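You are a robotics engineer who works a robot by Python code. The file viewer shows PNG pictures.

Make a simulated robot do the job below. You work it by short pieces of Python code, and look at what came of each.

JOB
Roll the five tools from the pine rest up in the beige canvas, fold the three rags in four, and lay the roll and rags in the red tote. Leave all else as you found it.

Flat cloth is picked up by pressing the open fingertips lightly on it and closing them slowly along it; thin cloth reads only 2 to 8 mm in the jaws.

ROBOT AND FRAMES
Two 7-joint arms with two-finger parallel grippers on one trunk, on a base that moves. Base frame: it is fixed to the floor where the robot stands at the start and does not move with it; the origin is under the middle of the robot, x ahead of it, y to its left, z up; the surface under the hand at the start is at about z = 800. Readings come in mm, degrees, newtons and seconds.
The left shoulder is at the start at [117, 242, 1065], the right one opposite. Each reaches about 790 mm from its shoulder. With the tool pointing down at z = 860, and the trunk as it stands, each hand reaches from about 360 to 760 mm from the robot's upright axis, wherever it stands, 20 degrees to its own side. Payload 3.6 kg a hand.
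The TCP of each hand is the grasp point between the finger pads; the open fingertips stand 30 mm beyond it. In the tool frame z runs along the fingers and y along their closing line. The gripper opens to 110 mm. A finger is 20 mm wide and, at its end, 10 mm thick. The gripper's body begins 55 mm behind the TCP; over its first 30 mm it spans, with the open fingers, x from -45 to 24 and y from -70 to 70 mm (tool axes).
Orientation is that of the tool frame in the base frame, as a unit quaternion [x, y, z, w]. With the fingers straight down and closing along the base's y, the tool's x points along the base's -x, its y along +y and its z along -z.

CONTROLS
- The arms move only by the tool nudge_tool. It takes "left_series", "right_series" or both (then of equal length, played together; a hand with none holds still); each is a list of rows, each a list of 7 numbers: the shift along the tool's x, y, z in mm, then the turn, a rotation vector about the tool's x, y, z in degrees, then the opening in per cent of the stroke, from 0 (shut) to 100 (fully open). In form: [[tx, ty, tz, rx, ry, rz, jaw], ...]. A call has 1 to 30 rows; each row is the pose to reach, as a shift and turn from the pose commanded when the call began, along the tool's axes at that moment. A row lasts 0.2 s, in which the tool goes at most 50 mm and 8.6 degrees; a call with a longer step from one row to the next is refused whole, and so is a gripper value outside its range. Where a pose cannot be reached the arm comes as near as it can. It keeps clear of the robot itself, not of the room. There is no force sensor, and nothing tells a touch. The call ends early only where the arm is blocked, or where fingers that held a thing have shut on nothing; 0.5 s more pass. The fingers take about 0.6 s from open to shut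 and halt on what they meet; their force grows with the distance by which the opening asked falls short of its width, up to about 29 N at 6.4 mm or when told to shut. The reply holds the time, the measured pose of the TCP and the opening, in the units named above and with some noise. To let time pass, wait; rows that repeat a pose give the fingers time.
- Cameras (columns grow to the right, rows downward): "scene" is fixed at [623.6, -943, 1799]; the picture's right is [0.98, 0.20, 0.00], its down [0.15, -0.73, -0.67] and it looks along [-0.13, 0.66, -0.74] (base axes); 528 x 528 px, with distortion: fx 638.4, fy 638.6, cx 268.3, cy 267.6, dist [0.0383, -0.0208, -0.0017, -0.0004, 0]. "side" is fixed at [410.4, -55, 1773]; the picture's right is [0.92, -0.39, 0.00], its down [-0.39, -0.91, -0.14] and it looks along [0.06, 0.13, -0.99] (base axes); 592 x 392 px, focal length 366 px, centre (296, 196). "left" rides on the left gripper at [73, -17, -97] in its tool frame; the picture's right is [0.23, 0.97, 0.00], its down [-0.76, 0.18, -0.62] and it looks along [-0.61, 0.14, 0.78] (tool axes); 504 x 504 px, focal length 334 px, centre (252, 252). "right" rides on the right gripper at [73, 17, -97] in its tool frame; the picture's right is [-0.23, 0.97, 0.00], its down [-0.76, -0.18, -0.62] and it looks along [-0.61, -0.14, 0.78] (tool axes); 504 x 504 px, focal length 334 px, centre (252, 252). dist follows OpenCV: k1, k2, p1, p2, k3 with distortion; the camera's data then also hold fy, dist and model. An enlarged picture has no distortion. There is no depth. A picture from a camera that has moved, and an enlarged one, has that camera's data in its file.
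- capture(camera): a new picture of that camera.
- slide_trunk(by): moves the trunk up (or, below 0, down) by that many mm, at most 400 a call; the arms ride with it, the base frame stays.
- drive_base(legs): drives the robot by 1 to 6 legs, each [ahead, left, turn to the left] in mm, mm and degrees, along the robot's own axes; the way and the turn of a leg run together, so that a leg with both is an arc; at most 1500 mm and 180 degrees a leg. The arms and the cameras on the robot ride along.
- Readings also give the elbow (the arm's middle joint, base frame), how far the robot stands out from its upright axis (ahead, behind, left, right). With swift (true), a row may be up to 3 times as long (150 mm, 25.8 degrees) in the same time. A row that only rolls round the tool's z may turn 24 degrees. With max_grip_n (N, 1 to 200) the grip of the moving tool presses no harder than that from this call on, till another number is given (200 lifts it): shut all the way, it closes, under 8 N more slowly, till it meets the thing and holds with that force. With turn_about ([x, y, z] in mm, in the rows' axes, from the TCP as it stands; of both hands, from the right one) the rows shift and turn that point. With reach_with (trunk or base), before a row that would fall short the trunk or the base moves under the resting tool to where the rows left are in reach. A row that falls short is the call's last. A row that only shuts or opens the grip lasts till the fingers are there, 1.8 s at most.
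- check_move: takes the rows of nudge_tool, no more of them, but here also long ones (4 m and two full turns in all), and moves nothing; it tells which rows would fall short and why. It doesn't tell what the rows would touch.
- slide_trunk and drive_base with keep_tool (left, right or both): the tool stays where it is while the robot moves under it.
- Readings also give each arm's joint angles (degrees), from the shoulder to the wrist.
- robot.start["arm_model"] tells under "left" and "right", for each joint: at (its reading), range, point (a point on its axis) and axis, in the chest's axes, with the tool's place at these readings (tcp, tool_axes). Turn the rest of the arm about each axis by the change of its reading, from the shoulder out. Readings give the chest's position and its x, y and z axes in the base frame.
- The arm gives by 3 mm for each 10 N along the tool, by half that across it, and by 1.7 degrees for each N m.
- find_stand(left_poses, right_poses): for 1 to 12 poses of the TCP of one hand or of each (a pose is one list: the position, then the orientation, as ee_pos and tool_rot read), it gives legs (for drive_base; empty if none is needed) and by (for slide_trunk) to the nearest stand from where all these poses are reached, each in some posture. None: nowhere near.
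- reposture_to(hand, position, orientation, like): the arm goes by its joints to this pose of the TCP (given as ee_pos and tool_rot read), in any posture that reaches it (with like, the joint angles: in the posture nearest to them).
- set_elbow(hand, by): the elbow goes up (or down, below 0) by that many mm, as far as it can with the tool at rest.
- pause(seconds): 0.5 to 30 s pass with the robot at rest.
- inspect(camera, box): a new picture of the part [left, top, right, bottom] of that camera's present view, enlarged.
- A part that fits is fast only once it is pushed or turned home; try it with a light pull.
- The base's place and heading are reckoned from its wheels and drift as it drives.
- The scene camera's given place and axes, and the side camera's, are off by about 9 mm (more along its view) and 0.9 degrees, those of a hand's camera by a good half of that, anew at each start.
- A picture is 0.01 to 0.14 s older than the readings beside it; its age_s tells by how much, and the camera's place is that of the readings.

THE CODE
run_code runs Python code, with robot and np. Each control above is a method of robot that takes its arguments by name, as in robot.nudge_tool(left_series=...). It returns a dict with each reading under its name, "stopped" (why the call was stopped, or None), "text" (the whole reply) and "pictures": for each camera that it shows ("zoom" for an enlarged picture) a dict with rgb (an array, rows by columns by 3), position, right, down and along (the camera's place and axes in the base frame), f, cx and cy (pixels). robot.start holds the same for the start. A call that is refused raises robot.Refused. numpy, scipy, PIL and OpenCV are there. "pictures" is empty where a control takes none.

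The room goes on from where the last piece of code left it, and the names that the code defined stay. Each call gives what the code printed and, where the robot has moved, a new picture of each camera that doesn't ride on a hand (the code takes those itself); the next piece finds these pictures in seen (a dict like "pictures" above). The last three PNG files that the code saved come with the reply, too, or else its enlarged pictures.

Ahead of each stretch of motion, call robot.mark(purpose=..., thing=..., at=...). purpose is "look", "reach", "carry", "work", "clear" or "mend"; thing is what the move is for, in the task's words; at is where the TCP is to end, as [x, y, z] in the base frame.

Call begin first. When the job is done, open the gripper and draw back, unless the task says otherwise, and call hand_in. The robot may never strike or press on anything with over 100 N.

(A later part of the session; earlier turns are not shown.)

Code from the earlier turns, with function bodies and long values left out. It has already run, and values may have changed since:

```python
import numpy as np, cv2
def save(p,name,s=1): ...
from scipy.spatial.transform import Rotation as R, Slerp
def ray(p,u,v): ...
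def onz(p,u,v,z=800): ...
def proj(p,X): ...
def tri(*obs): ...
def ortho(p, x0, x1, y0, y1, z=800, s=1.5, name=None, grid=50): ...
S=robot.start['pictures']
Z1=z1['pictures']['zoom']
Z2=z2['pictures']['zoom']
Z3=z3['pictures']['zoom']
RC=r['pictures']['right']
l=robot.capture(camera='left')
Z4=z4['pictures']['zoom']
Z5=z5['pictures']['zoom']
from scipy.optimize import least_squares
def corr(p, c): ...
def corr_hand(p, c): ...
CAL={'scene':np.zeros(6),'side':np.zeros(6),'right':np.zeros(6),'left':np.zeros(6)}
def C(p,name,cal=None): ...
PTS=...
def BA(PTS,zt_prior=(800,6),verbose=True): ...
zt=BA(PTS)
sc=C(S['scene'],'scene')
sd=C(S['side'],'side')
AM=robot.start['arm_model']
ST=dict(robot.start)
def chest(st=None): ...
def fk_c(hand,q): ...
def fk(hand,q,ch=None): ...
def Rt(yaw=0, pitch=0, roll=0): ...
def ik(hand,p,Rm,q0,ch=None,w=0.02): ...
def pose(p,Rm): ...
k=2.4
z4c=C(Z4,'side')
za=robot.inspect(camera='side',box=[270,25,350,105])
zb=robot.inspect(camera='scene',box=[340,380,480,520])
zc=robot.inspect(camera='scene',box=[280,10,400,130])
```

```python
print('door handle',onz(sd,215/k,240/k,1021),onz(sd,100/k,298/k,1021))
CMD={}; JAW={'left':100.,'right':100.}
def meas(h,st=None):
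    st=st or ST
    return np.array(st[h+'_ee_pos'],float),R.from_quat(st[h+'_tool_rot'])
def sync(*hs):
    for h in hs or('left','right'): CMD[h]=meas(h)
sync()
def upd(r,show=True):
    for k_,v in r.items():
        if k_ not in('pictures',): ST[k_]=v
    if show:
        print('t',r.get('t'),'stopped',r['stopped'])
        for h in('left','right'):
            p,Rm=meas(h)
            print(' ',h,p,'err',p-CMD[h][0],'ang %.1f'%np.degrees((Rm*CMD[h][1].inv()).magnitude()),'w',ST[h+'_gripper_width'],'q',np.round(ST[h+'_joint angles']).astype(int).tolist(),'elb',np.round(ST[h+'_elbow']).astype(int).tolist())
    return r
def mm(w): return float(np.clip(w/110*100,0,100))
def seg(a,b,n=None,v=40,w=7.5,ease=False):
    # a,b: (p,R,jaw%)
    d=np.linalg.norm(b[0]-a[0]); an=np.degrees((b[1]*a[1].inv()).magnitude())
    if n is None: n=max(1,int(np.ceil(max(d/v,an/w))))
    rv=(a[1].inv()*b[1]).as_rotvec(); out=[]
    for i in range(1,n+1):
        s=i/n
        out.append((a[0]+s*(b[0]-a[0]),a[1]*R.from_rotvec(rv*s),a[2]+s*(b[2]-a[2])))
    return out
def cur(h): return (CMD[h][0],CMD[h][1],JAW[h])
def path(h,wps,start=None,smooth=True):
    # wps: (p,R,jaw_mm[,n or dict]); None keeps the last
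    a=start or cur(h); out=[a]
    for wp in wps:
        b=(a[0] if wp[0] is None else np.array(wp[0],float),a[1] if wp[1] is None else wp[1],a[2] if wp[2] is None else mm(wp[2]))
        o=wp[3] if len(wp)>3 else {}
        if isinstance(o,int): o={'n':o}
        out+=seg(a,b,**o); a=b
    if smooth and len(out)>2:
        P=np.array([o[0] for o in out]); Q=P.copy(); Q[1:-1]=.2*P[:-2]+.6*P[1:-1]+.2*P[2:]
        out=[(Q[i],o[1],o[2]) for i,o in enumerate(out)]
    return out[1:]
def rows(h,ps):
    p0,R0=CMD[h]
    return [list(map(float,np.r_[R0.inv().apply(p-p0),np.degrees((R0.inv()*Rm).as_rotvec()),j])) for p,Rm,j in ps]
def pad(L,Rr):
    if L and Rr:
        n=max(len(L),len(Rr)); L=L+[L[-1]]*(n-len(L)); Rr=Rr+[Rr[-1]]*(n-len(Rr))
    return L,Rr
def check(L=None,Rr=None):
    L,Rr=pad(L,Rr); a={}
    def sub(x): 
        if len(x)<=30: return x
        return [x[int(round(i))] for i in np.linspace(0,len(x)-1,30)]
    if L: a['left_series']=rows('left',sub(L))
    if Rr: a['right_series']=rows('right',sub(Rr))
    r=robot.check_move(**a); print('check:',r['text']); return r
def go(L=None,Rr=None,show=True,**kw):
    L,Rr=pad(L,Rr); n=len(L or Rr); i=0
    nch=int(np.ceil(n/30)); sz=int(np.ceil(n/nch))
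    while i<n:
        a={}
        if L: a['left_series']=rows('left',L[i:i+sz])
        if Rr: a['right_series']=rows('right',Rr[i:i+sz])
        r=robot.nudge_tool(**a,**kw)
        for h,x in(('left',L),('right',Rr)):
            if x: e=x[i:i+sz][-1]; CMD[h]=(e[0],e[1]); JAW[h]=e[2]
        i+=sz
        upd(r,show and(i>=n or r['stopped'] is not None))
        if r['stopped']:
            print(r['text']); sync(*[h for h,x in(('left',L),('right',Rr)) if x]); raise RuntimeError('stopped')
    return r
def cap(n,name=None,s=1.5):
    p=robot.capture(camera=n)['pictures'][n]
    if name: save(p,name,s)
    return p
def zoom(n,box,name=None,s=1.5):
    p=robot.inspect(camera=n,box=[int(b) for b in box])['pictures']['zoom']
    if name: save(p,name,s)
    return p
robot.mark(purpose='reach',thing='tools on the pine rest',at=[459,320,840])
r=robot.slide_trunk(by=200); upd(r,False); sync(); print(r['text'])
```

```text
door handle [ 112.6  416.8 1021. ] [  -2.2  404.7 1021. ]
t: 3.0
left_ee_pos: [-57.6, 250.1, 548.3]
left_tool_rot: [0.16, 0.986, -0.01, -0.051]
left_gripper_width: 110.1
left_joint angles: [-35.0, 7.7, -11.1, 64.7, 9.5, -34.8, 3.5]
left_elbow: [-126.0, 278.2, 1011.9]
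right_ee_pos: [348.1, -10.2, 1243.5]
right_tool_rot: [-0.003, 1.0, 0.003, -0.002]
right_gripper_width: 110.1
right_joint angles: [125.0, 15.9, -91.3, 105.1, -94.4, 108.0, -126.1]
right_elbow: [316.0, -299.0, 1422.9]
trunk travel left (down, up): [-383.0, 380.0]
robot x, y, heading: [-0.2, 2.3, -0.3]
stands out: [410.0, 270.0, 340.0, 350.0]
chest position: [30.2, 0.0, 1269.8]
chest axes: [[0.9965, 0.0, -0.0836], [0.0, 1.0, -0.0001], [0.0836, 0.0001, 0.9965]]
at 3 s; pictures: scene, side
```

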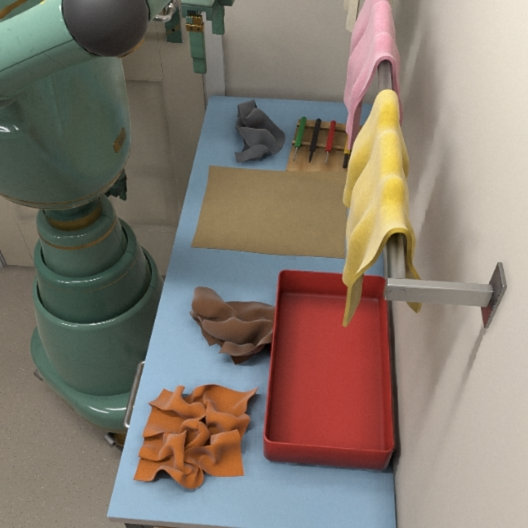

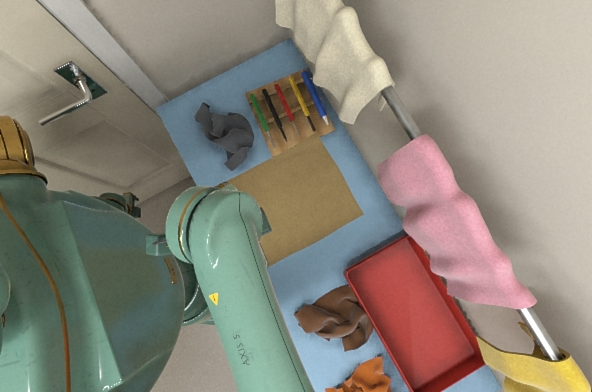

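```python
c0,Rc0=chest(); ch2=(c0+[0,-70,0],Rc0)
def chain(hand,ps,q0,ch=None,pr=True,every=1):
    q=np.array(q0,float);out=[]
    for i,x in enumerate(ps):
        q,e=ik(hand,np.array(x[0],float),x[1],q,ch); _,_,pts=fk(hand,q,ch); out.append(q)
        if pr and(i%every==0 or i==len(ps)-1): print(np.round(x[0]).astype(int).tolist(),'e%.1f'%e,np.round(q).astype(int).tolist(),'elb',np.round(pts[3]).astype(int).tolist(),'wr',np.round(pts[5]).astype(int).tolist())
    return out
for yaw in(-90,90):
    print('yaw',yaw)
    p0,R0=meas('left'); a=(p0+[0,-70,0],R0,100)
    ps=path('left',[([40,230,700],Rt(yaw*.3,-25),100),([130,250,900],Rt(yaw*.7,-55),80),([300,300,930],Rt(yaw,-35),50),([459,320,840],Rt(yaw,-25),40),([619,320,840],Rt(yaw,-35),40),([375,80,840],Rt(yaw,-25),40),([280,130,830],Rt(yaw,0),40),([375,60,835],Rt(yaw,-40),40),([400,60,835],Rt(yaw,45),40)],start=a)
    chain('left',ps,ST['left_joint angles'],ch2,every=4)
```

```text
yaw -90
[-38, 190, 579] e0.0 [-41, 10, -10, 76, 7, -34, 3] elb [-152, 219, 1033] wr [-39, 189, 769]
[39, 229, 700] e0.0 [-59, 15, -2, 105, -2, -19, 0] elb [-207, 252, 1108] wr [-42, 229, 872]
[91, 241, 814] e0.0 [-64, -14, 22, 125, 73, -30, -107] elb [-225, 105, 1133] wr [-36, 234, 955]
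[164, 260, 906] e0.0 [-57, -17, 33, 140, 77, -49, -112] elb [-207, 96, 1105] wr [16, 263, 1025]
[300, 299, 925] e0.0 [-24, 9, 27, 139, 58, -95, -71] elb [-77, 236, 989] wr [191, 299, 1081]
[427, 316, 858] e0.0 [2, 15, 15, 107, 50, -97, -70] elb [64, 257, 967] wr [341, 316, 1027]
[579, 320, 840] e0.0 [28, 16, 6, 70, 39, -74, -82] elb [194, 259, 1004] wr [477, 320, 1000]
[538, 240, 840] e0.0 [18, 7, 4, 87, 32, -82, -71] elb [151, 213, 975] wr [438, 240, 1002]
[429, 133, 840] e0.0 [1, -5, -3, 110, 22, -95, -61] elb [58, 141, 957] wr [342, 133, 1009]
[328, 105, 835] e0.0 [-10, -16, -3, 120, 22, -114, -58] elb [2, 85, 971] wr [286, 105, 1021]
[312, 107, 832] e0.0 [-14, -14, -5, 123, 22, -111, -57] elb [-18, 96, 972] wr [268, 107, 1017]
[372, 62, 835] e0.0 [-15, -4, -19, 116, -1, -71, -53] elb [-28, 142, 966] wr [250, 62, 980]
[383, 60, 835] e0.0 [1, -21, -4, 108, 16, -113, -55] elb [59, 58, 977] wr [345, 60, 1021]
[392, 60, 835] e0.0 [21, -21, 4, 85, 46, -158, -24] elb [158, 62, 996] wr [446, 60, 1017]
[400, 60, 835] e8.3 [50, -21, 36, 34, 31, -162, -18] elb [276, 76, 1074] wr [542, 59, 962]
yaw 90
[-45, 186, 567] e0.0 [-39, 9, -9, 72, 13, -34, 5] elb [-144, 215, 1026] wr [-38, 191, 757]
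[3, 211, 643] e0.0 [-52, 9, -1, 94, 21, -27, 13] elb [-192, 222, 1075] wr [-41, 221, 828]
[53, 233, 729] e0.0 [-62, 8, 6, 111, 30, -19, 21] elb [-222, 216, 1118] wr [-40, 237, 894]
[104, 244, 843] e0.0 [-64, -15, 27, 128, 86, -39, -11] elb [-225, 104, 1134] wr [-34, 251, 973]
[198, 270, 912] e4.6 [-47, -17, 36, 142, 66, -62, 45] elb [-173, 96, 1062] wr [58, 269, 1036]
[332, 304, 912] e0.0 [-12, 1, 30, 132, 56, -105, 103] elb [-15, 192, 963] wr [228, 304, 1071]
[461, 319, 844] e0.0 [11, 7, 20, 97, 43, -99, 101] elb [113, 221, 965] wr [380, 319, 1016]
[606, 315, 840] e0.0 [33, 11, 12, 63, 33, -69, 91] elb [218, 236, 1012] wr [497, 315, 996]
[511, 213, 840] e0.0 [15, -3, 10, 94, 27, -87, 105] elb [131, 163, 966] wr [414, 213, 1004]
[402, 107, 840] e0.0 [-4, -16, -1, 114, 14, -93, 112] elb [33, 86, 967] wr [318, 107, 1011]
[304, 118, 832] e0.0 [-10, -21, 3, 122, 23, -121, 118] elb [2, 61, 979] wr [283, 117, 1021]
[328, 95, 832] e0.0 [-14, -10, -9, 122, 18, -101, 123] elb [-24, 111, 970] wr [263, 95, 1011]
[377, 60, 835] e0.0 [-11, -8, -16, 115, 5, -82, 125] elb [-8, 120, 965] wr [274, 60, 995]
[385, 60, 835] e0.0 [6, -21, -3, 103, 22, -124, 131] elb [85, 59, 978] wr [370, 60, 1024]
[394, 60, 835] e8.8 [25, -21, 7, 76, 49, -162, 161] elb [180, 63, 1005] wr [470, 59, 1004]
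[400, 60, 835] e8.3 [50, -21, 36, 34, 31, -162, 162] elb [276, 76, 1074] wr [542, 59, 962]
at 3 s; pictures: none, as the robot has not moved
```

```python
robot.mark(purpose='reach',thing='tools on the pine rest',at=[459,320,840])
r=robot.drive_base(legs=[[0,-70,0]]); upd(r,False); sync(); print(r['text'])
L=path('left',[([60,215,690],Rt(-25,-30),100),([135,245,850],Rt(-55,-50),80),([260,280,910],Rt(-85,-42),60),([410,318,925],Rt(-90,-25),45)])
Rr=path('right',[([380,-150,1010],Rt(90,0),60,len(L))])
print(len(L)); check(L,Rr)
chain('left',L,ST['left_joint angles'],every=2);chain('right',Rr,ST['right_joint angles'],every=4);
```

```text
t: 4.5
left_ee_pos: [-58.0, 180.3, 549.2]
left_tool_rot: [0.16, 0.986, -0.01, -0.051]
left_gripper_width: 110.1
left_joint angles: [-35.2, 7.8, -11.1, 65.0, 9.5, -35.0, 3.5]
left_elbow: [-127.0, 208.9, 1012.8]
right_ee_pos: [348.2, -80.5, 1244.3]
right_tool_rot: [-0.003, 1.0, 0.004, -0.001]
right_gripper_width: 110.1
right_joint angles: [125.1, 15.9, -91.3, 105.1, -94.4, 108.0, -126.1]
right_elbow: [317.2, -367.9, 1423.0]
trunk travel left (down, up): [-383.0, 380.0]
robot x, y, heading: [0.8, -71.2, 0.3]
stands out: [410.0, 270.0, 340.0, 350.0]
chest position: [30.5, -70.4, 1269.9]
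chest axes: [[0.9965, 0.0011, -0.0834], [-0.001, 1.0, 0.0007], [0.0834, -0.0006, 0.9965]]
19
check: right hand would fall short: row 13, 14, 15, 16, 17, 18, 19 (row 13: joint 7 at its end (1 is at the shoulder); short by 10.0 mm and 4.0 degrees; another posture of the arm reaches the last pose; with reach_with the robot looks for a place from which the rows are in reach)
[-34, 187, 577] e0.0 [-41, 9, -9, 76, 6, -33, 3] elb [-151, 215, 1032] wr [-39, 187, 767]
[13, 201, 634] e0.0 [-50, 10, -6, 91, 0, -25, 2] elb [-183, 225, 1066] wr [-38, 200, 817]
[58, 215, 691] e0.0 [-56, 11, -2, 102, -6, -13, -1] elb [-203, 229, 1092] wr [-37, 215, 855]
[90, 227, 754] e0.0 [-62, 12, 1, 114, -13, -12, -7] elb [-219, 235, 1120] wr [-27, 223, 904]
[120, 239, 818] e0.1 [-64, -3, 15, 124, 64, -20, -99] elb [-231, 161, 1129] wr [-17, 236, 950]
[160, 252, 862] e0.0 [-60, -7, 23, 133, 64, -34, -101] elb [-220, 142, 1111] wr [18, 253, 988]
[210, 266, 886] e0.0 [-50, -5, 26, 139, 54, -53, -89] elb [-189, 158, 1066] wr [75, 268, 1020]
[262, 280, 908] e0.0 [-38, 4, 26, 140, 50, -70, -81] elb [-143, 204, 1023] wr [135, 281, 1050]
[335, 299, 918] e0.0 [-18, 15, 22, 133, 56, -97, -63] elb [-42, 264, 984] wr [230, 300, 1076]
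[410, 318, 925] e0.0 [2, 23, 14, 118, 65, -114, -53] elb [64, 299, 983] wr [330, 318, 1097]
[350, -84, 1232] e0.0 [124, 17, -92, 106, -95, 107, -130] elb [319, -373, 1417] wr [350, -86, 1422]
[357, -99, 1183] e0.0 [119, 19, -96, 111, -99, 101, -145] elb [328, -387, 1392] wr [357, -100, 1373]
[363, -113, 1133] e0.0 [115, 21, -101, 114, -102, 95, -162] elb [335, -399, 1368] wr [364, -114, 1323]
[370, -128, 1084] e10.8 [127, 16, -123, 118, -90, 66, -170] elb [318, -374, 1420] wr [359, -129, 1272]
[377, -143, 1035] e29.8 [134, 4, -142, 123, -90, 38, -170] elb [307, -318, 1447] wr [343, -148, 1216]
[380, -150, 1010] e34.4 [131, 3, -145, 123, -99, 34, -170] elb [316, -309, 1435] wr [340, -156, 1191]
at 4 s; pictures: scene, side
```

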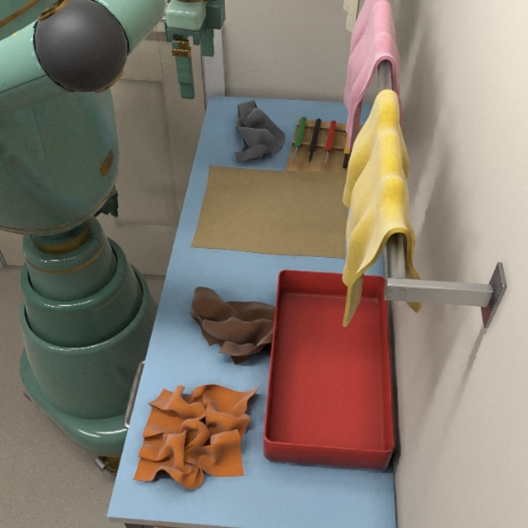

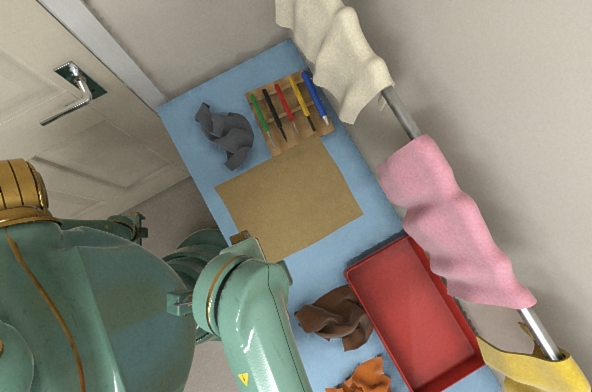

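```python
RC2=cap('right','a.png')
robot.mark(purpose='reach',thing='green tool',at=[410,318,925])
go(L[:9]); go(L[9:])
LC1=cap('left','b.png')
q,e=ik('right',np.array([370,-130,980.]),Rt(96,-10),np.array([20,40,-30,105,-65,110,50.])); print(q,e)
q0=np.array(ST['right_joint angles'])
for s in np.linspace(0,1,7):
    p,Rm,pts=fk('right',q0+s*(q-q0)); print(p,pts[3],pts[5])
QR=q
```

```text
t 8.0 stopped stopped in row 9 (left hand): the arm was blocked; the commanded pose is now the measured one
  left [104.6 231.7 785.6] err [-15.4  -7.3 -32.4] ang 7.2 w 87.7 q [-59, 43, -21, 120, -54, -42, 66] elb [-149, 378, 1140]
  right [ 348.2  -80.7 1244.5] err [ 0.  -0.2  0.2] ang 0.2 w 110.1 q [125, 16, -91, 105, -94, 108, -126] elb [317, -368, 1423]
t: 8.0
left_ee_pos: [104.6, 231.7, 785.6]
left_tool_rot: [0.34, 0.87, 0.14, 0.328]
left_gripper_width: 87.7
left_joint angles: [-59.1, 43.2, -21.1, 119.6, -54.4, -41.9, 65.6]
left_elbow: [-148.7, 377.9, 1140.2]
right_ee_pos: [348.2, -80.7, 1244.5]
right_tool_rot: [-0.004, 1.0, 0.003, -0.001]
right_gripper_width: 110.1
right_joint angles: [125.2, 15.9, -91.3, 105.1, -94.4, 108.1, -126.2]
right_elbow: [317.2, -367.9, 1423.0]
left joints allow a turn about the tool's z of: [270.0, -270.0]
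trunk travel left (down, up): [-383.0, 380.0]
robot x, y, heading: [0.9, -71.3, 0.3]
stands out: [410.0, 270.0, 520.0, 350.0]
chest position: [30.7, -70.6, 1269.5]
chest axes: [[0.9965, 0.0013, -0.0837], [-0.0012, 1.0, 0.0009], [0.0837, -0.0008, 0.9965]]
stopped in row 9 (left hand): the arm was blocked; the commanded pose is now the measured one
Traceback (most recent call last):
  File "code11", line 3, in <module>
    go(L[:9]); go(L[9:])
    ~~^^^^^^^
  File "code8", line 69, in go
    print(r['text']); sync(*[h for h,x in(('left',L),('right',Rr)) if x]); raise RuntimeError('stopped')
                                                                           ^^^^^^^^^^^^^^^^^^^^^^^^^^^^^
RuntimeError: stopped
at 8 s; pictures: scene, side, a.png
```

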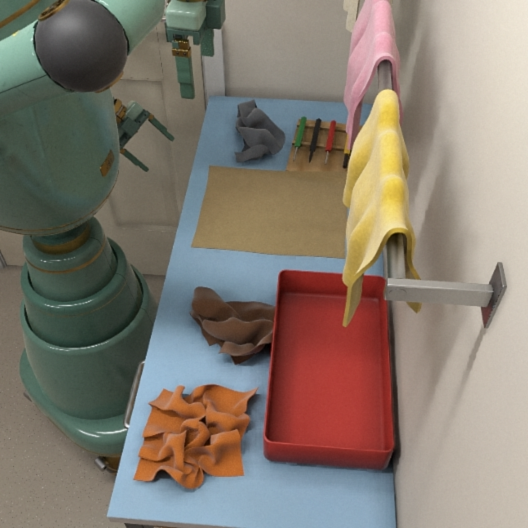

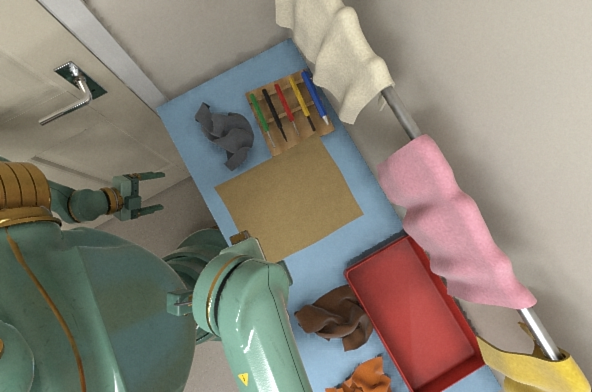

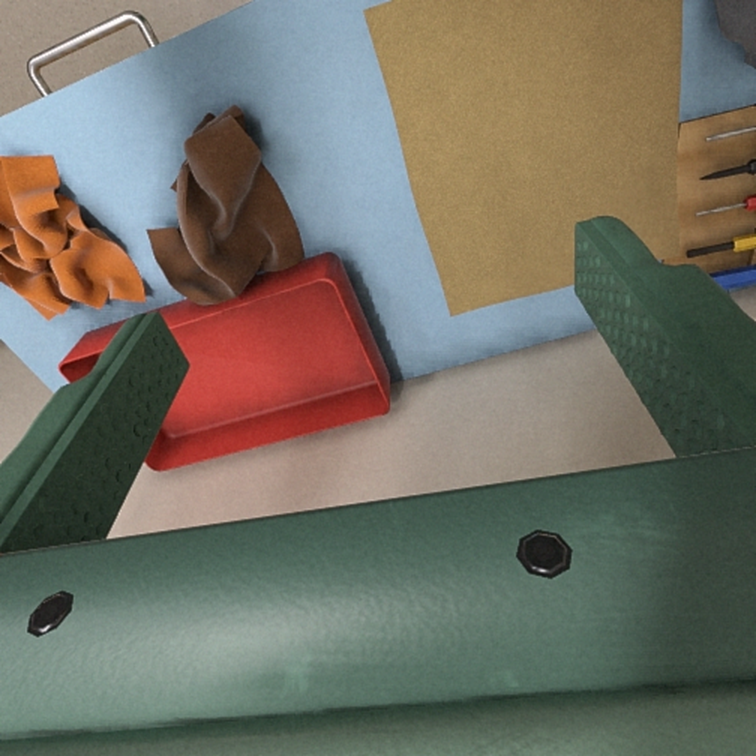

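```python
robot.mark(purpose='mend',thing='left elbow clear of the door',at=[105,162,786])
r=robot.drive_base(legs=[[0,-70,0]]); upd(r,False); sync(); print(r['text'])
def wall_back(y): return 692-0.11*y
def wall_left(x): return 438+0.114*x
def front(y): return 242-0.113*y
def hand_pts(p,Rm):
    loc=[(x,y,z) for x in(-10,10) for y in(-65,65) for z in(30,)]+[(x,y,z) for x in(-45,24) for y in(-70,70) for z in(-55,-85)]+[(95,y,z) for y in(-40,40) for z in(-80,-120)]
    return p+np.array(loc)@np.asarray(Rm).T
def jsim(h,q1,q0=None,n=9):
    q0=np.array(ST[h+'_joint angles']) if q0 is None else q0
    for s in np.linspace(0,1,n):
        p,Rm,pts=fk(h,q0+s*(q1-q0)); H=hand_pts(p,Rm)
        cl=np.max(np.c_[front(H[:,1])-H[:,0],H[:,2]-803],1).min()
        print(p,'elb',pts[3],'wr',pts[5],'table clr %.0f'%cl)
q,e=ik('left',np.array([215,215,935.]),Rt(-80,-55),np.array([-45,25,5,135,-30,-50,0.]));print(q,e); jsim('left',q)
q2,e=ik('left',np.array([410,318,925.]),Rt(-90,-25),np.array([5,30,14,112,60,-110,-53.]));print(q2,e); jsim('left',q2)
```

```text
t: 9.4
left_ee_pos: [103.6, 162.4, 785.4]
left_tool_rot: [0.335, 0.872, 0.142, 0.328]
left_gripper_width: 87.7
left_joint angles: [-59.2, 42.7, -21.0, 119.5, -54.3, -41.9, 65.5]
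left_elbow: [-151.0, 306.1, 1140.2]
right_ee_pos: [348.4, -149.5, 1244.5]
right_tool_rot: [-0.004, 1.0, 0.003, -0.001]
right_gripper_width: 110.1
right_joint angles: [125.2, 15.9, -91.3, 105.1, -94.4, 108.1, -126.2]
right_elbow: [317.9, -437.0, 1423.1]
trunk travel left (down, up): [-383.0, 380.0]
robot x, y, heading: [0.9, -141.9, 0.4]
stands out: [410.0, 270.0, 520.0, 350.0]
chest position: [31.1, -140.3, 1269.6]
chest axes: [[0.9965, 0.0039, -0.0836], [-0.0039, 1.0, 0.0007], [0.0836, -0.0004, 0.9965]]
[-64.   17.9  22.  142.   31.4 -24.8 -70.6] 0.11735095749850483
[103.2 161.9 785.6] elb [-151.6  304.6 1140.3] wr [-23.4 156.5 927.2] table clr 58
[118.9 168.7 790.9] elb [-160.7  293.5 1137.8] wr [ -3.3 158.1 936.1] table clr 40
[134.  174.2 799.8] elb [-169.4  282.1 1135.8] wr [ 14.5 162.5 947. ] table clr 23
[149.  179.1 812.4] elb [-177.9  270.3 1134.5] wr [ 29.5 169.1 959.8] table clr 17
[164.1 184.1 829.1] elb [-185.9  258.2 1133.8] wr [ 41.6 177.3 974.2] table clr 37
[178.8 189.9 849.9] elb [-193.7  245.9 1133.7] wr [ 50.5 186.7 990. ] table clr 61
[192.7 196.9 874.7] elb [-201.   233.2 1134.2] wr [  56.4  196.5 1007.1] table clr 49
[205.1 205.3 903.2] elb [-208.   220.2 1135.3] wr [  59.3  206.1 1025.1] table clr 34
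[215.1 215.  935. ] elb [-214.6  206.8 1136.9] wr [  59.4  215.  1044. ] table clr 61
[   1.1   31.1   20.   109.8   70.5 -107.5  -61.7] 0.0031190943294270557
[103.2 161.9 785.6] elb [-151.6  304.6 1140.3] wr [-23.4 156.5 927.2] table clr 58
[163.7 217.7 783.6] elb [-135.5  300.5 1112.5] wr [ 36.4 173.3 917.5] table clr 4
[212.5 266.4 789.5] elb [-115.6  296.4 1087. ] wr [ 95.5 191.4 919.2] table clr 7
[251.6 304.4 799.8] elb [ -92.3  292.3 1064.3] wr [151.6 210.8 931.5] table clr -31
[285.  329.5 813. ] elb [ -65.9  288.1 1044.8] wr [202.6 231.2 953.2] table clr -57
[316.3 341.3 829.7] elb [ -37.1  284.  1028.9] wr [246.9 252.3 982.6] table clr -36
[347.9 341.3 852.3] elb [  -6.2  279.8 1016.9] wr [ 283.2  274.1 1017.8] table clr -9
[379.8 332.3 883.4] elb [  26.1  275.5 1008.9] wr [ 310.8  296.1 1056.7] table clr 26
[410. 318. 925.] elb [  59.4  271.1 1005.2] wr [ 329.7  318.1 1097.2] table clr 67
at 9 s; pictures: scene, side
```

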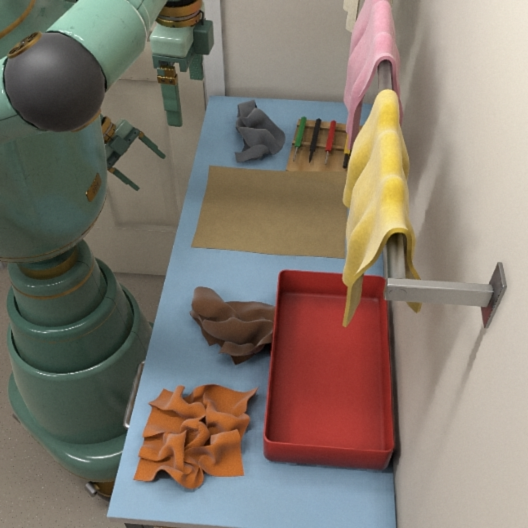

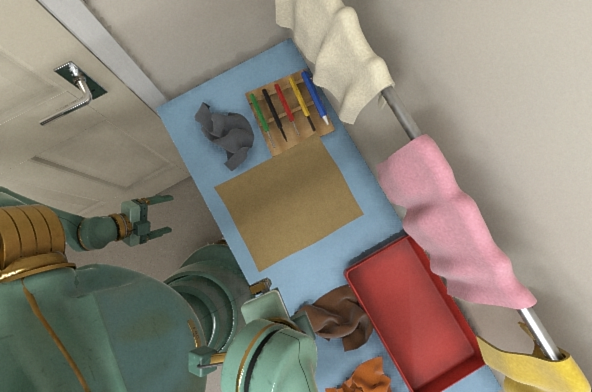

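```python
from scipy.optimize import minimize
def clear(h,q,ch=None):
    p,Rm,pts=fk(h,q,ch); H=hand_pts(p,Rm)
    A=np.vstack([pts[2],pts[3],(pts[3]+pts[5])/2,pts[5],pts[6]])
    def c(X):
        dx=np.maximum(front(X[:,1])-X[:,0],0); dz=np.maximum(X[:,2]-803,0)
        d=np.where((dx==0)&(dz==0),np.maximum(front(X[:,1])-X[:,0],X[:,2]-803),np.hypot(dx,dz))
        return np.min([d,wall_left(X[:,0])-X[:,1],wall_back(X[:,1])-X[:,0]],0)
    hd=np.linalg.norm(A-np.array([60,412,1021]),axis=1).min()-65-50
    return min(c(H).min(),c(A).min()-65,hd)
q0=np.array(ST['left_joint angles']); rg=np.array(AM['left']['range'])
def cost(qm):
    cs=[clear('left',a+s*(b-a)) for a,b in((q0,qm),(qm,q2)) for s in np.linspace(0,1,9)]
    P=np.array([fk('left',a+s*(b-a))[0] for a,b in((q0,qm),(qm,q2)) for s in np.linspace(0,1,9)])
    return np.sum(np.maximum(45-np.array(cs),0)**2)+.3*(np.linalg.norm(qm-q0)+np.linalg.norm(q2-qm))+.2*np.linalg.norm(np.diff(P,axis=0),axis=1).sum()
s=minimize(cost,np.array([-50,35,-5,135,-30,-60,30.]),bounds=[(a+8,b-6) for a,b in rg],method='L-BFGS-B',options={'maxiter':40,'eps':.2})
qm=s.x;print(qm,s.fun); jsim('left',qm); jsim('left',q2,qm)
print([round(clear('left',a+s*(b-a))) for a,b in((q0,qm),(qm,q2)) for s in np.linspace(0,1,9)])
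```

```text
[ -50.    16.2  -15.2  138.  -137.7  -95.6   15.5] 658.7395205728078
[103.2 161.9 785.6] elb [-151.6  304.6 1140.3] wr [-23.4 156.5 927.2] table clr 58
[141.3 162.9 820.2] elb [-158.8  290.8 1131.1] wr [-10.3 141.4 932.7] table clr 42
[173.8 163.6 864.1] elb [-165.   276.5 1121.9] wr [  3.1 127.5 939.4] table clr 44
[197.7 163.2 915.7] elb [-170.2  261.6 1112.8] wr [ 16.6 115.1 947.2] table clr 44
[210.7 160.3 972.1] elb [-174.4  246.2 1103.9] wr [ 29.9 104.  956.2] table clr 85
[ 211.9  153.7 1029.8] elb [-177.5  230.3 1095.2] wr [ 43.   94.3 966.1] table clr 121
[ 201.5  142.1 1085. ] elb [-179.6  214.  1086.8] wr [ 55.6  86.  977. ] table clr 165
[ 181.2  124.6 1134. ] elb [-180.7  197.4 1078.8] wr [ 67.5  79.  988.6] table clr 214
[ 153.7  101.  1173.4] elb [-180.8  180.4 1071.2] wr [  78.7   73.3 1001. ] table clr 262
[ 153.7  101.  1173.4] elb [-180.8  180.4 1071.2] wr [  78.7   73.3 1001. ] table clr 262
[ 192.7  182.7 1137.7] elb [-154.6  192.3 1048.8] wr [112.   97.1 988.4] table clr 218
[ 225.3  258.8 1091.5] elb [-126.2  204.2 1030.2] wr [147.8 123.7 982.7] table clr 173
[ 252.   321.9 1038.5] elb [ -96.   215.8 1015.6] wr [184.7 152.7 984.2] table clr 134
[275.9 365.3 984. ] elb [ -64.7  227.4 1005.2] wr [221.1 183.6 993.4] table clr 105
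[301.6 384.8 935.8] elb [-33.  238.7 999.1] wr [ 255.4  216.1 1010. ] table clr 79
[333.  379.8 903.5] elb [ -1.3 249.8 997.1] wr [ 285.8  249.6 1033.6] table clr 47
[370.6 354.7 897.2] elb [ 29.6 260.6 999.2] wr [ 311.   283.8 1063.1] table clr 41
[410. 318. 925.] elb [  59.4  271.1 1005.2] wr [ 329.7  318.1 1097.2] table clr 67
[51, 50, 44, 44, 103, 122, 139, 155, 172, 172, 155, 132, 84, 55, 50, 47, 41, 27]
at 9 s; pictures: none, as the robot has not moved
```

```python
def worst(h,p,Rm,ch=None):
    c,Rc=ch or chest(); sh=c+Rc@np.array(AM[h]['point'][1]); w=p-190*Rm.apply([0,0,1])
    d=np.linalg.norm(w-sh); a=(311**2-289**2+d*d)/(2*d); rr=np.sqrt(max(311**2-a*a,0)); n=(w-sh)/d
    e1=np.cross(n,[0,0,1.]);e1/=np.linalg.norm(e1);e2=np.cross(n,e1)
    t=np.linspace(0,2*np.pi,72)[:,None]; E=sh+a*n+rr*(np.cos(t)*e1+np.sin(t)*e2)
    return d,(wall_left(E[:,0])-E[:,1]).min()-72
L=path('left',[([150,150,850],Rt(-55,-50),80),([270,160,900],Rt(-75,-42),65),([360,240,925],Rt(-85,-30),50),([415,315,925],Rt(-90,-25),45)])
for x in L:
    H=hand_pts(x[0],x[1].as_matrix())
    print(x[0],'d %.0f wall clr %.0f'%worst('left',x[0],x[1]),'table %.0f'%np.max(np.c_[front(H[:,1])-H[:,0],H[:,2]-803],1).min())
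check(L)
```

```text
[119.1 158.3 806.9] d 337 wall clr -9 table 42
[134.5 154.1 828.5] d 320 wall clr -12 table 38
[152.9 151.3 848.2] d 305 wall clr -16 table 62
[180.  152.5 862.5] d 284 wall clr -21 table 62
[210. 155. 875.] d 268 wall clr -25 table 35
[240.  157.5 887.5] d 257 wall clr -26 table 18
[268.5 163.5 898.8] d 254 wall clr -28 table 30
[292.5 180.  906.2] d 260 wall clr -31 table 39
[315.  200.  912.5] d 273 wall clr -34 table 47
[337.5 220.  918.8] d 291 wall clr -35 table 55
[359.2 241.  923.8] d 313 wall clr -34 table 62
[378.3 265.  925. ] d 339 wall clr -34 table 65
[396.7 290.  925. ] d 366 wall clr -32 table 66
[415. 315. 925.] d 395 wall clr -30 table 67
check: every row is in reach
at 9 s; pictures: scene, side
```

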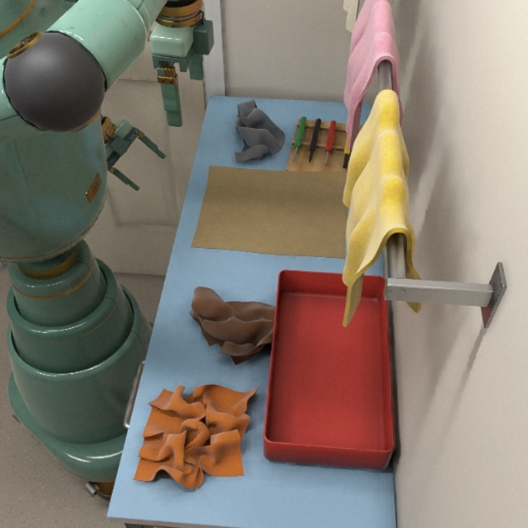

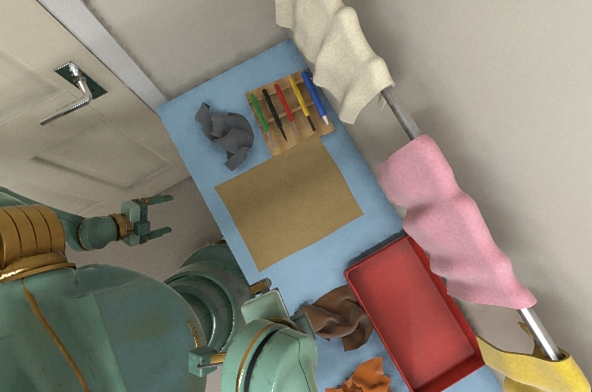

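```python
def cost(qm):
    Q=[a+s*(b-a) for a,b in((q0,qm),(qm,q2)) for s in np.linspace(0,1,8)]
    cs=[clear('left',q) for q in Q[:-1]]
    P=np.array([fk('left',q)[0] for q in Q])
    return 3*np.sum(np.maximum(32-np.array(cs),0)**2)+.5*(np.linalg.norm(qm-q0)+np.linalg.norm(q2-qm))+1.5*np.linalg.norm(np.diff(P,axis=0),axis=1).sum()
q2,e=ik('left',np.array([410,315,935.]),Rt(-90,-25),np.array([-3,24,20,114,60,-110,-55.]));print(q2,e)
best=None
for st in([-50,35,-5,135,-30,-60,30.],[-50,20,10,136,30,-40,-60.]):
    s=minimize(cost,np.array(st),bounds=[(a+8,b-6) for a,b in rg],method='L-BFGS-B',options={'maxiter':30,'eps':.2}); print(s.x,s.fun)
    if best is None or s.fun<best.fun: best=s
qm=best.x; jsim('left',qm,n=7); jsim('left',q2,qm,n=7)
print([round(clear('left',a+s*(b-a))) for a,b in((q0,qm),(qm,q2)) for s in np.linspace(0,1,9)])
```

```text
[   2.6   29.1   21.4  111.3   71.5 -112.2  -60.5] 0.0029690092154599883
[-57.7  44.3 -13.1 138.  -57.9 -73.5  26.2] 900.8609478895017
[-43.6  36.1 -19.1 138.  -28.9 -88.4 -79.9] 799.03535978325
[103.2 161.9 785.6] elb [-151.6  304.6 1140.3] wr [-23.4 156.5 927.2] table clr 58
[135.4 170.2 803.7] elb [-148.8  300.2 1129.5] wr [  0.1 146.1 935. ] table clr 27
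[162.5 178.9 823.6] elb [-145.4  295.7 1118.7] wr [ 22.5 136.5 944.8] table clr 50
[184.8 187.7 844.6] elb [-141.3  291.2 1108. ] wr [ 43.6 127.7 956.7] table clr 53
[202.5 196.1 866.1] elb [-136.6  286.6 1097.4] wr [ 63.1 119.9 970.3] table clr 30
[216.1 203.9 887.9] elb [-131.2  281.9 1086.9] wr [ 80.8 112.9 985.5] table clr 55
[226.  210.8 909.7] elb [-125.2  277.2 1076.7] wr [  96.6  106.8 1002.1] table clr 66
[226.  210.8 909.7] elb [-125.2  277.2 1076.7] wr [  96.6  106.8 1002.1] table clr 66
[255.2 249.8 890.2] elb [ -98.3  274.7 1053.2] wr [148.2 134.1 996.4] table clr 50
[283.6 282.1 879. ] elb [ -68.6  272.3 1033.8] wr [ 198.6  165.4 1002.6] table clr 44
[312.5 304.9 876.2] elb [ -36.7  269.9 1018.7] wr [ 244.2  200.1 1019.3] table clr 41
[343.2 317.1 883. ] elb [  -3.2  267.6 1008. ] wr [ 282.4  237.3 1044.4] table clr 38
[376.2 319.5 901.7] elb [  31.2  265.2 1001.9] wr [ 311.1  276.  1074.8] table clr 48
[410. 315. 935.] elb [  66.   262.7 1000.2] wr [ 329.7  315.1 1107.2] table clr 77
[51, 36, 40, 54, 53, 38, 41, 67, 66, 66, 54, 46, 44, 41, 37, 39, 35, 36]
at 9 s; pictures: none, as the robot has not moved
```

```python
q2,e=ik('left',np.array([410,312,955.]),Rt(-90,-25),q2)
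qm=np.array([-43,35,-17,140,-29,-88,-80.])
jsim('left',qm,n=7); jsim('left',q2,qm,n=7)
cl=[round(clear('left',a+s*(b-a))) for a,b in((q0,qm),(qm,q2)) for s in np.linspace(0,1,9)];print(cl)
def repost(h,q):
    p,Rm,_=fk(h,q)
    r=robot.reposture_to(hand=h,position=p.tolist(),orientation=R.from_matrix(Rm).as_quat().tolist(),like=[float(x) for x in q])
    CMD[h]=(p,R.from_matrix(Rm)); upd(r); sync(h); return r
assert min(cl)>25
robot.mark(purpose='reach',thing='green tool',at=[410,312,955])
r=repost('left',qm)
```

```text
[103.2 161.9 785.6] elb [-151.6  304.6 1140.3] wr [-23.4 156.5 927.2] table clr 58
[139.  170.2 806. ] elb [-149.1  299.5 1128.8] wr [  2.6 145.8 936. ] table clr 25
[169.1 179.3 828.7] elb [-145.7  294.3 1117.4] wr [ 27.1 136.2 947.4] table clr 56
[193.6 188.6 852.7] elb [-141.7  289.1 1106. ] wr [ 50.  127.7 961.1] table clr 43
[212.9 197.7 877.5] elb [-136.9  283.7 1094.7] wr [ 70.8 120.2 976.9] table clr 23
[227.4 206.3 902.4] elb [-131.4  278.3 1083.7] wr [ 89.4 113.8 994.5] table clr 67
[237.6 214.2 927.1] elb [-125.2  272.8 1072.8] wr [ 105.5  108.3 1013.5] table clr 87
[237.6 214.2 927.1] elb [-125.2  272.8 1072.8] wr [ 105.5  108.3 1013.5] table clr 87
[264.7 251.3 906.7] elb [ -96.8  272.5 1050.5] wr [ 154.7  135.2 1009.3] table clr 71
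[291.5 281.9 895. ] elb [ -65.8  272.3 1032.4] wr [ 202.9  165.8 1016.5] table clr 64
[319.  303.4 892.2] elb [ -33.   272.1 1018.9] wr [ 246.8  199.6 1034.1] table clr 54
[348.2 314.6 899.9] elb [   1.   271.9 1010. ] wr [ 283.7  235.8 1060.3] table clr 52
[379.1 316.6 920. ] elb [  35.6  271.8 1005.7] wr [ 311.7  273.6 1092.4] table clr 66
[410. 312. 955.] elb [  70.1  271.5 1006. ] wr [ 329.7  312.1 1127.2] table clr 97
[51, 35, 43, 61, 43, 30, 46, 79, 86, 86, 74, 66, 62, 53, 41, 32, 27, 27]
t 12.3 stopped None
  left [238.4 214.2 927.1] err [ 0.8  0.  -0. ] ang 0.1 w 87.7 q [-43, 34, -16, 140, -29, -87, -81] elb [-128, 269, 1070]
  right [ 348.6 -148.3 1244.5] err [0.2 1.2 0. ] ang 0.0 w 110.1 q [125, 16, -91, 105, -94, 108, -126] elb [318, -437, 1423]
at 12 s; pictures: scene, side
```

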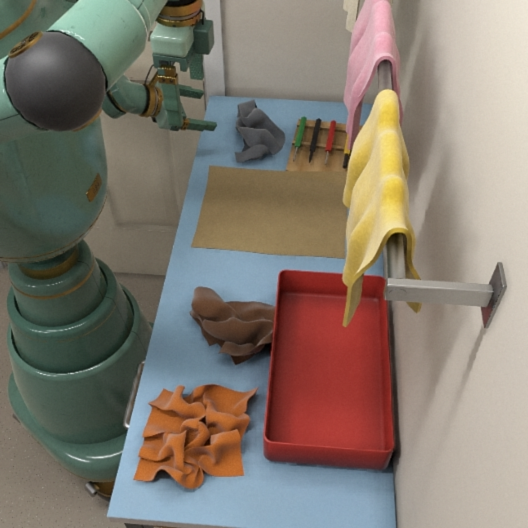

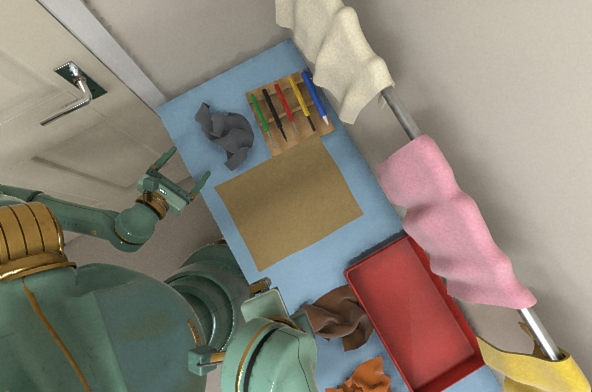

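```python
LC0=cap('left')
q2,e=ik('left',np.array([410,312,950.]),Rt(-90,-25),q2+[0,-5,0,0,0,0,0]); print(q2)
r=repost('left',q2)
LC1=cap('left','a.png',2); save(LC0,'b.png',1.5); RC3=cap('right','c.png',2)
```

```text
[   4.1   28.8   22.1  113.4   74.1 -117.4  -57.2]
t 14.8 stopped None
  left [410.3 312.1 949.9] err [ 0.3  0.1 -0.1] ang 0.3 w 87.7 q [4, 30, 21, 114, 74, -116, -56] elb [70, 267, 1002]
  right [ 348.7 -148.2 1244.5] err [0.3 1.3 0. ] ang 0.0 w 110.1 q [125, 16, -91, 105, -94, 108, -126] elb [318, -437, 1423]
at 15 s; pictures: scene, side, a.png, b.png, c.png
```

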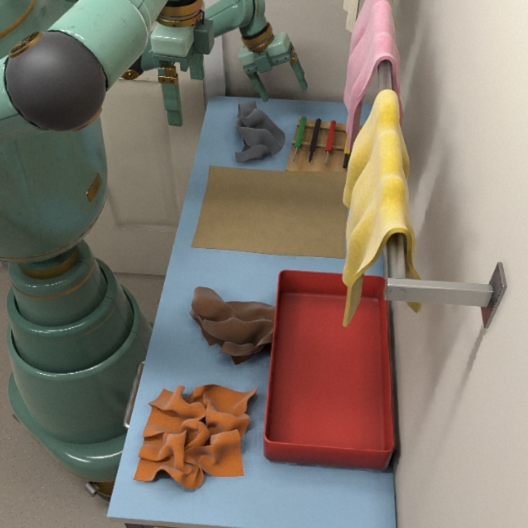

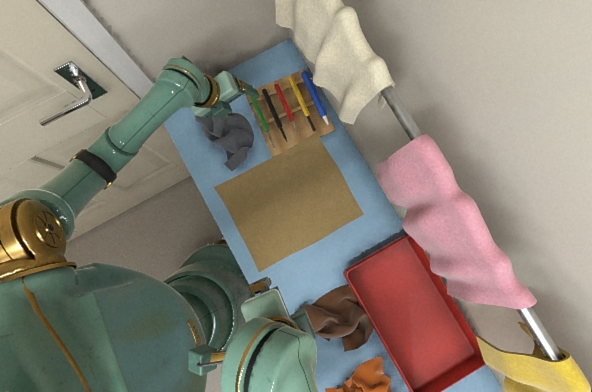

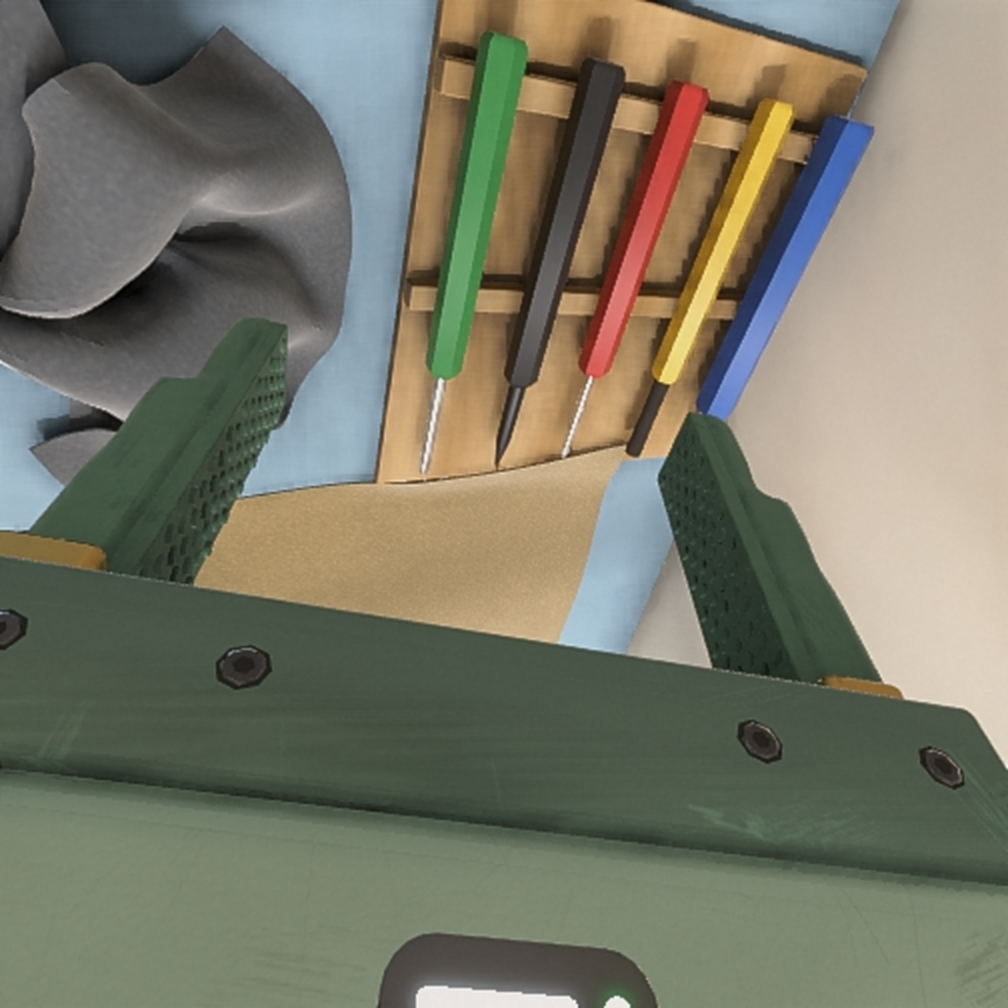

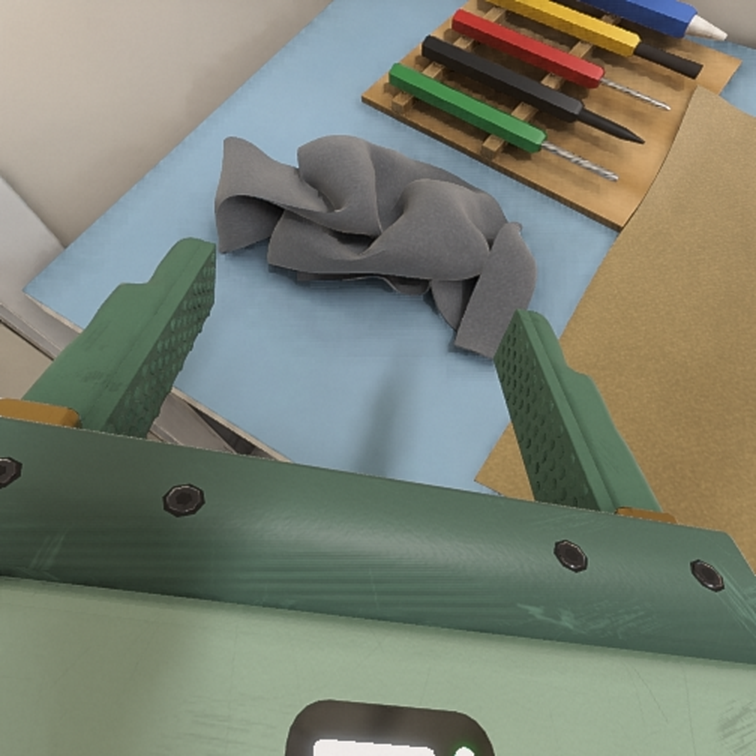

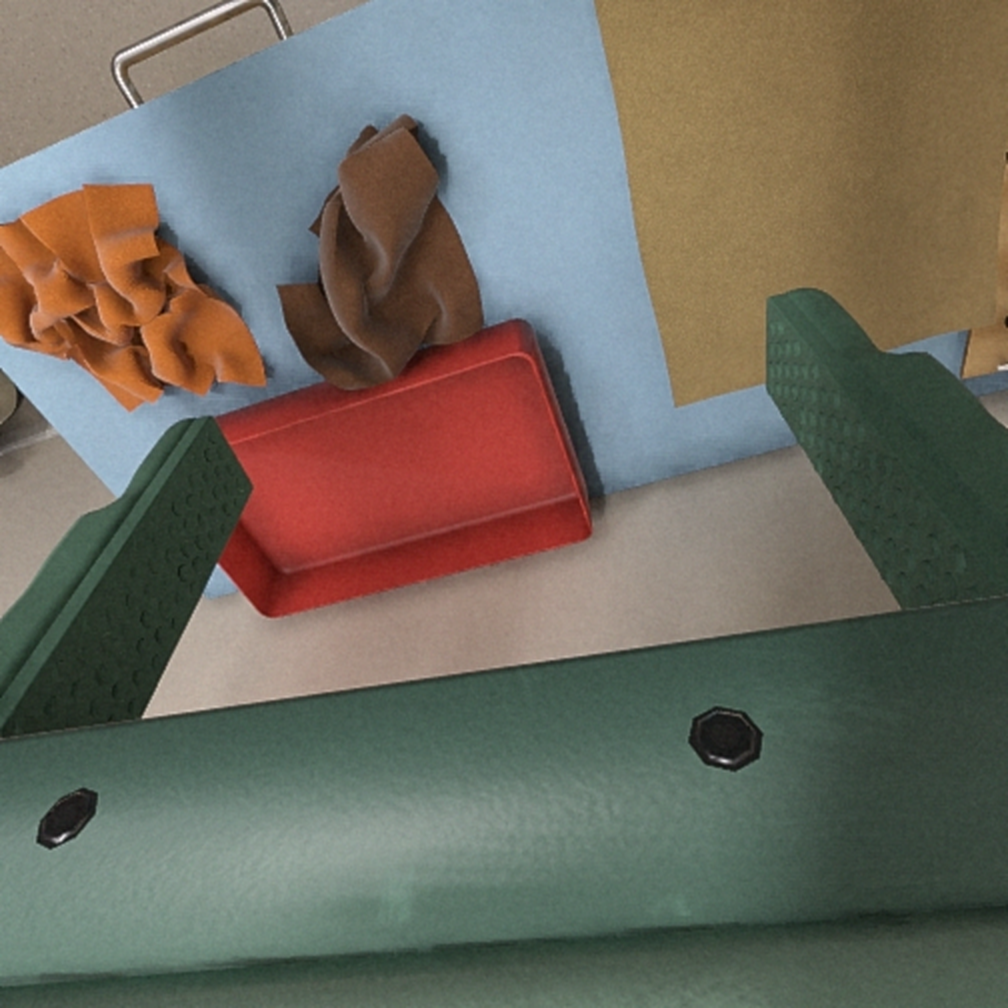

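```python
def o(n,p,u,v,k,s=1): return (n,p,u/k,v/k,s)
l0=lambda u,v,s=1:o('left',LC0,u,v,1.5,s); l1=lambda u,v,s=1:o('left',LC1,u,v,2,s)
r2=lambda u,v,s=1.5:o('right',RC2,u,v,1.5,s); r3=lambda u,v,s=1:o('right',RC3,u,v,2,s)
s4=lambda u,v,s=2:o('side',Z4,u,v,1.6,s); s5=lambda u,v,s=2:o('scene',Z5,u,v,1.6,s)
PTS=[
 (1.5,[('side',Z1,444,310,1),('scene',Z3,436,469,1),('right',RC,265.3,293.3,2),r2(450,316),r3(675,407)]),
 (1.5,[('scene',Z3,29,440,1),('right',RC,154.7,40,2),r2(364,11)]),
 (1.5,[('side',Z1,178,262,1),l0(475,482)]),
 (None,[s4(369,577),s5(102,655),r2(679,124),l0(621,226),l1(378,482)]),
 (None,[s4(205,200),s5(222,175),l0(362,97)]),
 (None,[s4(741,420),l0(740,61),r3(963,375)]),
 (None,[s4(570,50),l1(866,70)]),
 (None,[s4(632,430),l0(697,88),l1(624,446)]),
 (None,[s4(379,521),s5(175,569),r2(706,138),l0(616,178),l1(425,472)]),
 (None,[s4(456,490),s5(323,586),r2(700,179),l0(643,141),l1(499,465)]),
 (None,[s4(530,457),s5(472,601),r2(696,214),l0(669,108),l1(566,457)]),
 (None,[s4(620,423),s5(652,628),r2(688,251),l0(699,70),l1(633,453)]),
 (None,[s4(702,387),l0(727,38)]),
 (0,[o('side',S['side'],376,262,2.4),l0(24,290,2)]),
 (None,[('scene',Z2,260,268,1),r2(145,301),r3(265,385)]),
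 (None,[('scene',Z2,221,229,1),r2(148,229),r3(278,286)]),
]
zt=BA(PTS)
L1=C(LC1,'left')
for n,a,b in[('green',(503,40),(445,375)),('black',(604,65),(521,384)),('red',(688,88),(593,373)),('yellow',(776,104),(663,380)),('blue',(850,124),(712,412))]:
    print(n,*[onz(L1,u/2,v/2,824) for u,v in(a,b)])
ortho(L1,420,670,190,420,z=824,s=4,name='a.png',grid=20)
def tips(h,p,w):
    P,Rm=meas(h); return proj(p,[P+Rm.apply([x,y*w/2,30]) for y in(-1,1) for x in(10,-10)])
print(tips('left',L1,87.7)*2, tips('left',LC1,87.7)*2)
zl=zoom('left',[200,0,440,240],'b.png',2)
```

```text
{'scene': [-5.7, 2.17, -4.17, -1.58, -0.4, -0.47], 'side': [-0.02, -3.5, 14.65, -0.33, 0.14, 0.16], 'right': [-1.93, -4.1, 9.47, 0.01, -0.44, -0.28], 'left': [2.58, 1.54, -4.5, 0.06, 0.1, -0.04]} zt 798.7140365624214 cost 52.126029997328786
[[ 611.8  -52.9  799.8]
 [ 291.4  -85.1  800.6]
 [ 265.3  175.1  800.1]
 [ 445.4  190.9  802.7]
 [ 443.7  389.   803.2]
 [ 633.2  193.1  803. ]
 [ 632.3  390.9  801.3]
 [ 583.7  205.6  805.6]
 [ 460.   208.7  818.3]
 [ 497.4  209.2  818.4]
 [ 534.4  210.2  818.5]
 [ 579.   209.2  818. ]
 [ 619.5  208.4  820.3]
 [ 198.   445.9  798.8]
 [ 498.1 -397.   822.4]
 [ 434.8 -354.9  806.5]]
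green [454.9 371.3 824. ] [458.1 261.  824. ]
black [490.8 371.5 824. ] [493.6 256.4 824. ]
red [526.1 371.1 824. ] [528.6 261.3 824. ]
yellow [567.9 372.9 824. ] [570.5 257.3 824. ]
blue [610.4 372.6 824. ] [613.1 237.7 824. ]
[[300.8 317.4]
 [296.8 400.3]
 [696.6 402.2]
 [663.5 472.4]] [[308.  318.3]
 [303.5 403.6]
 [715.7 405.2]
 [680.3 477.2]]
at 15 s; pictures: a.png, b.png
```

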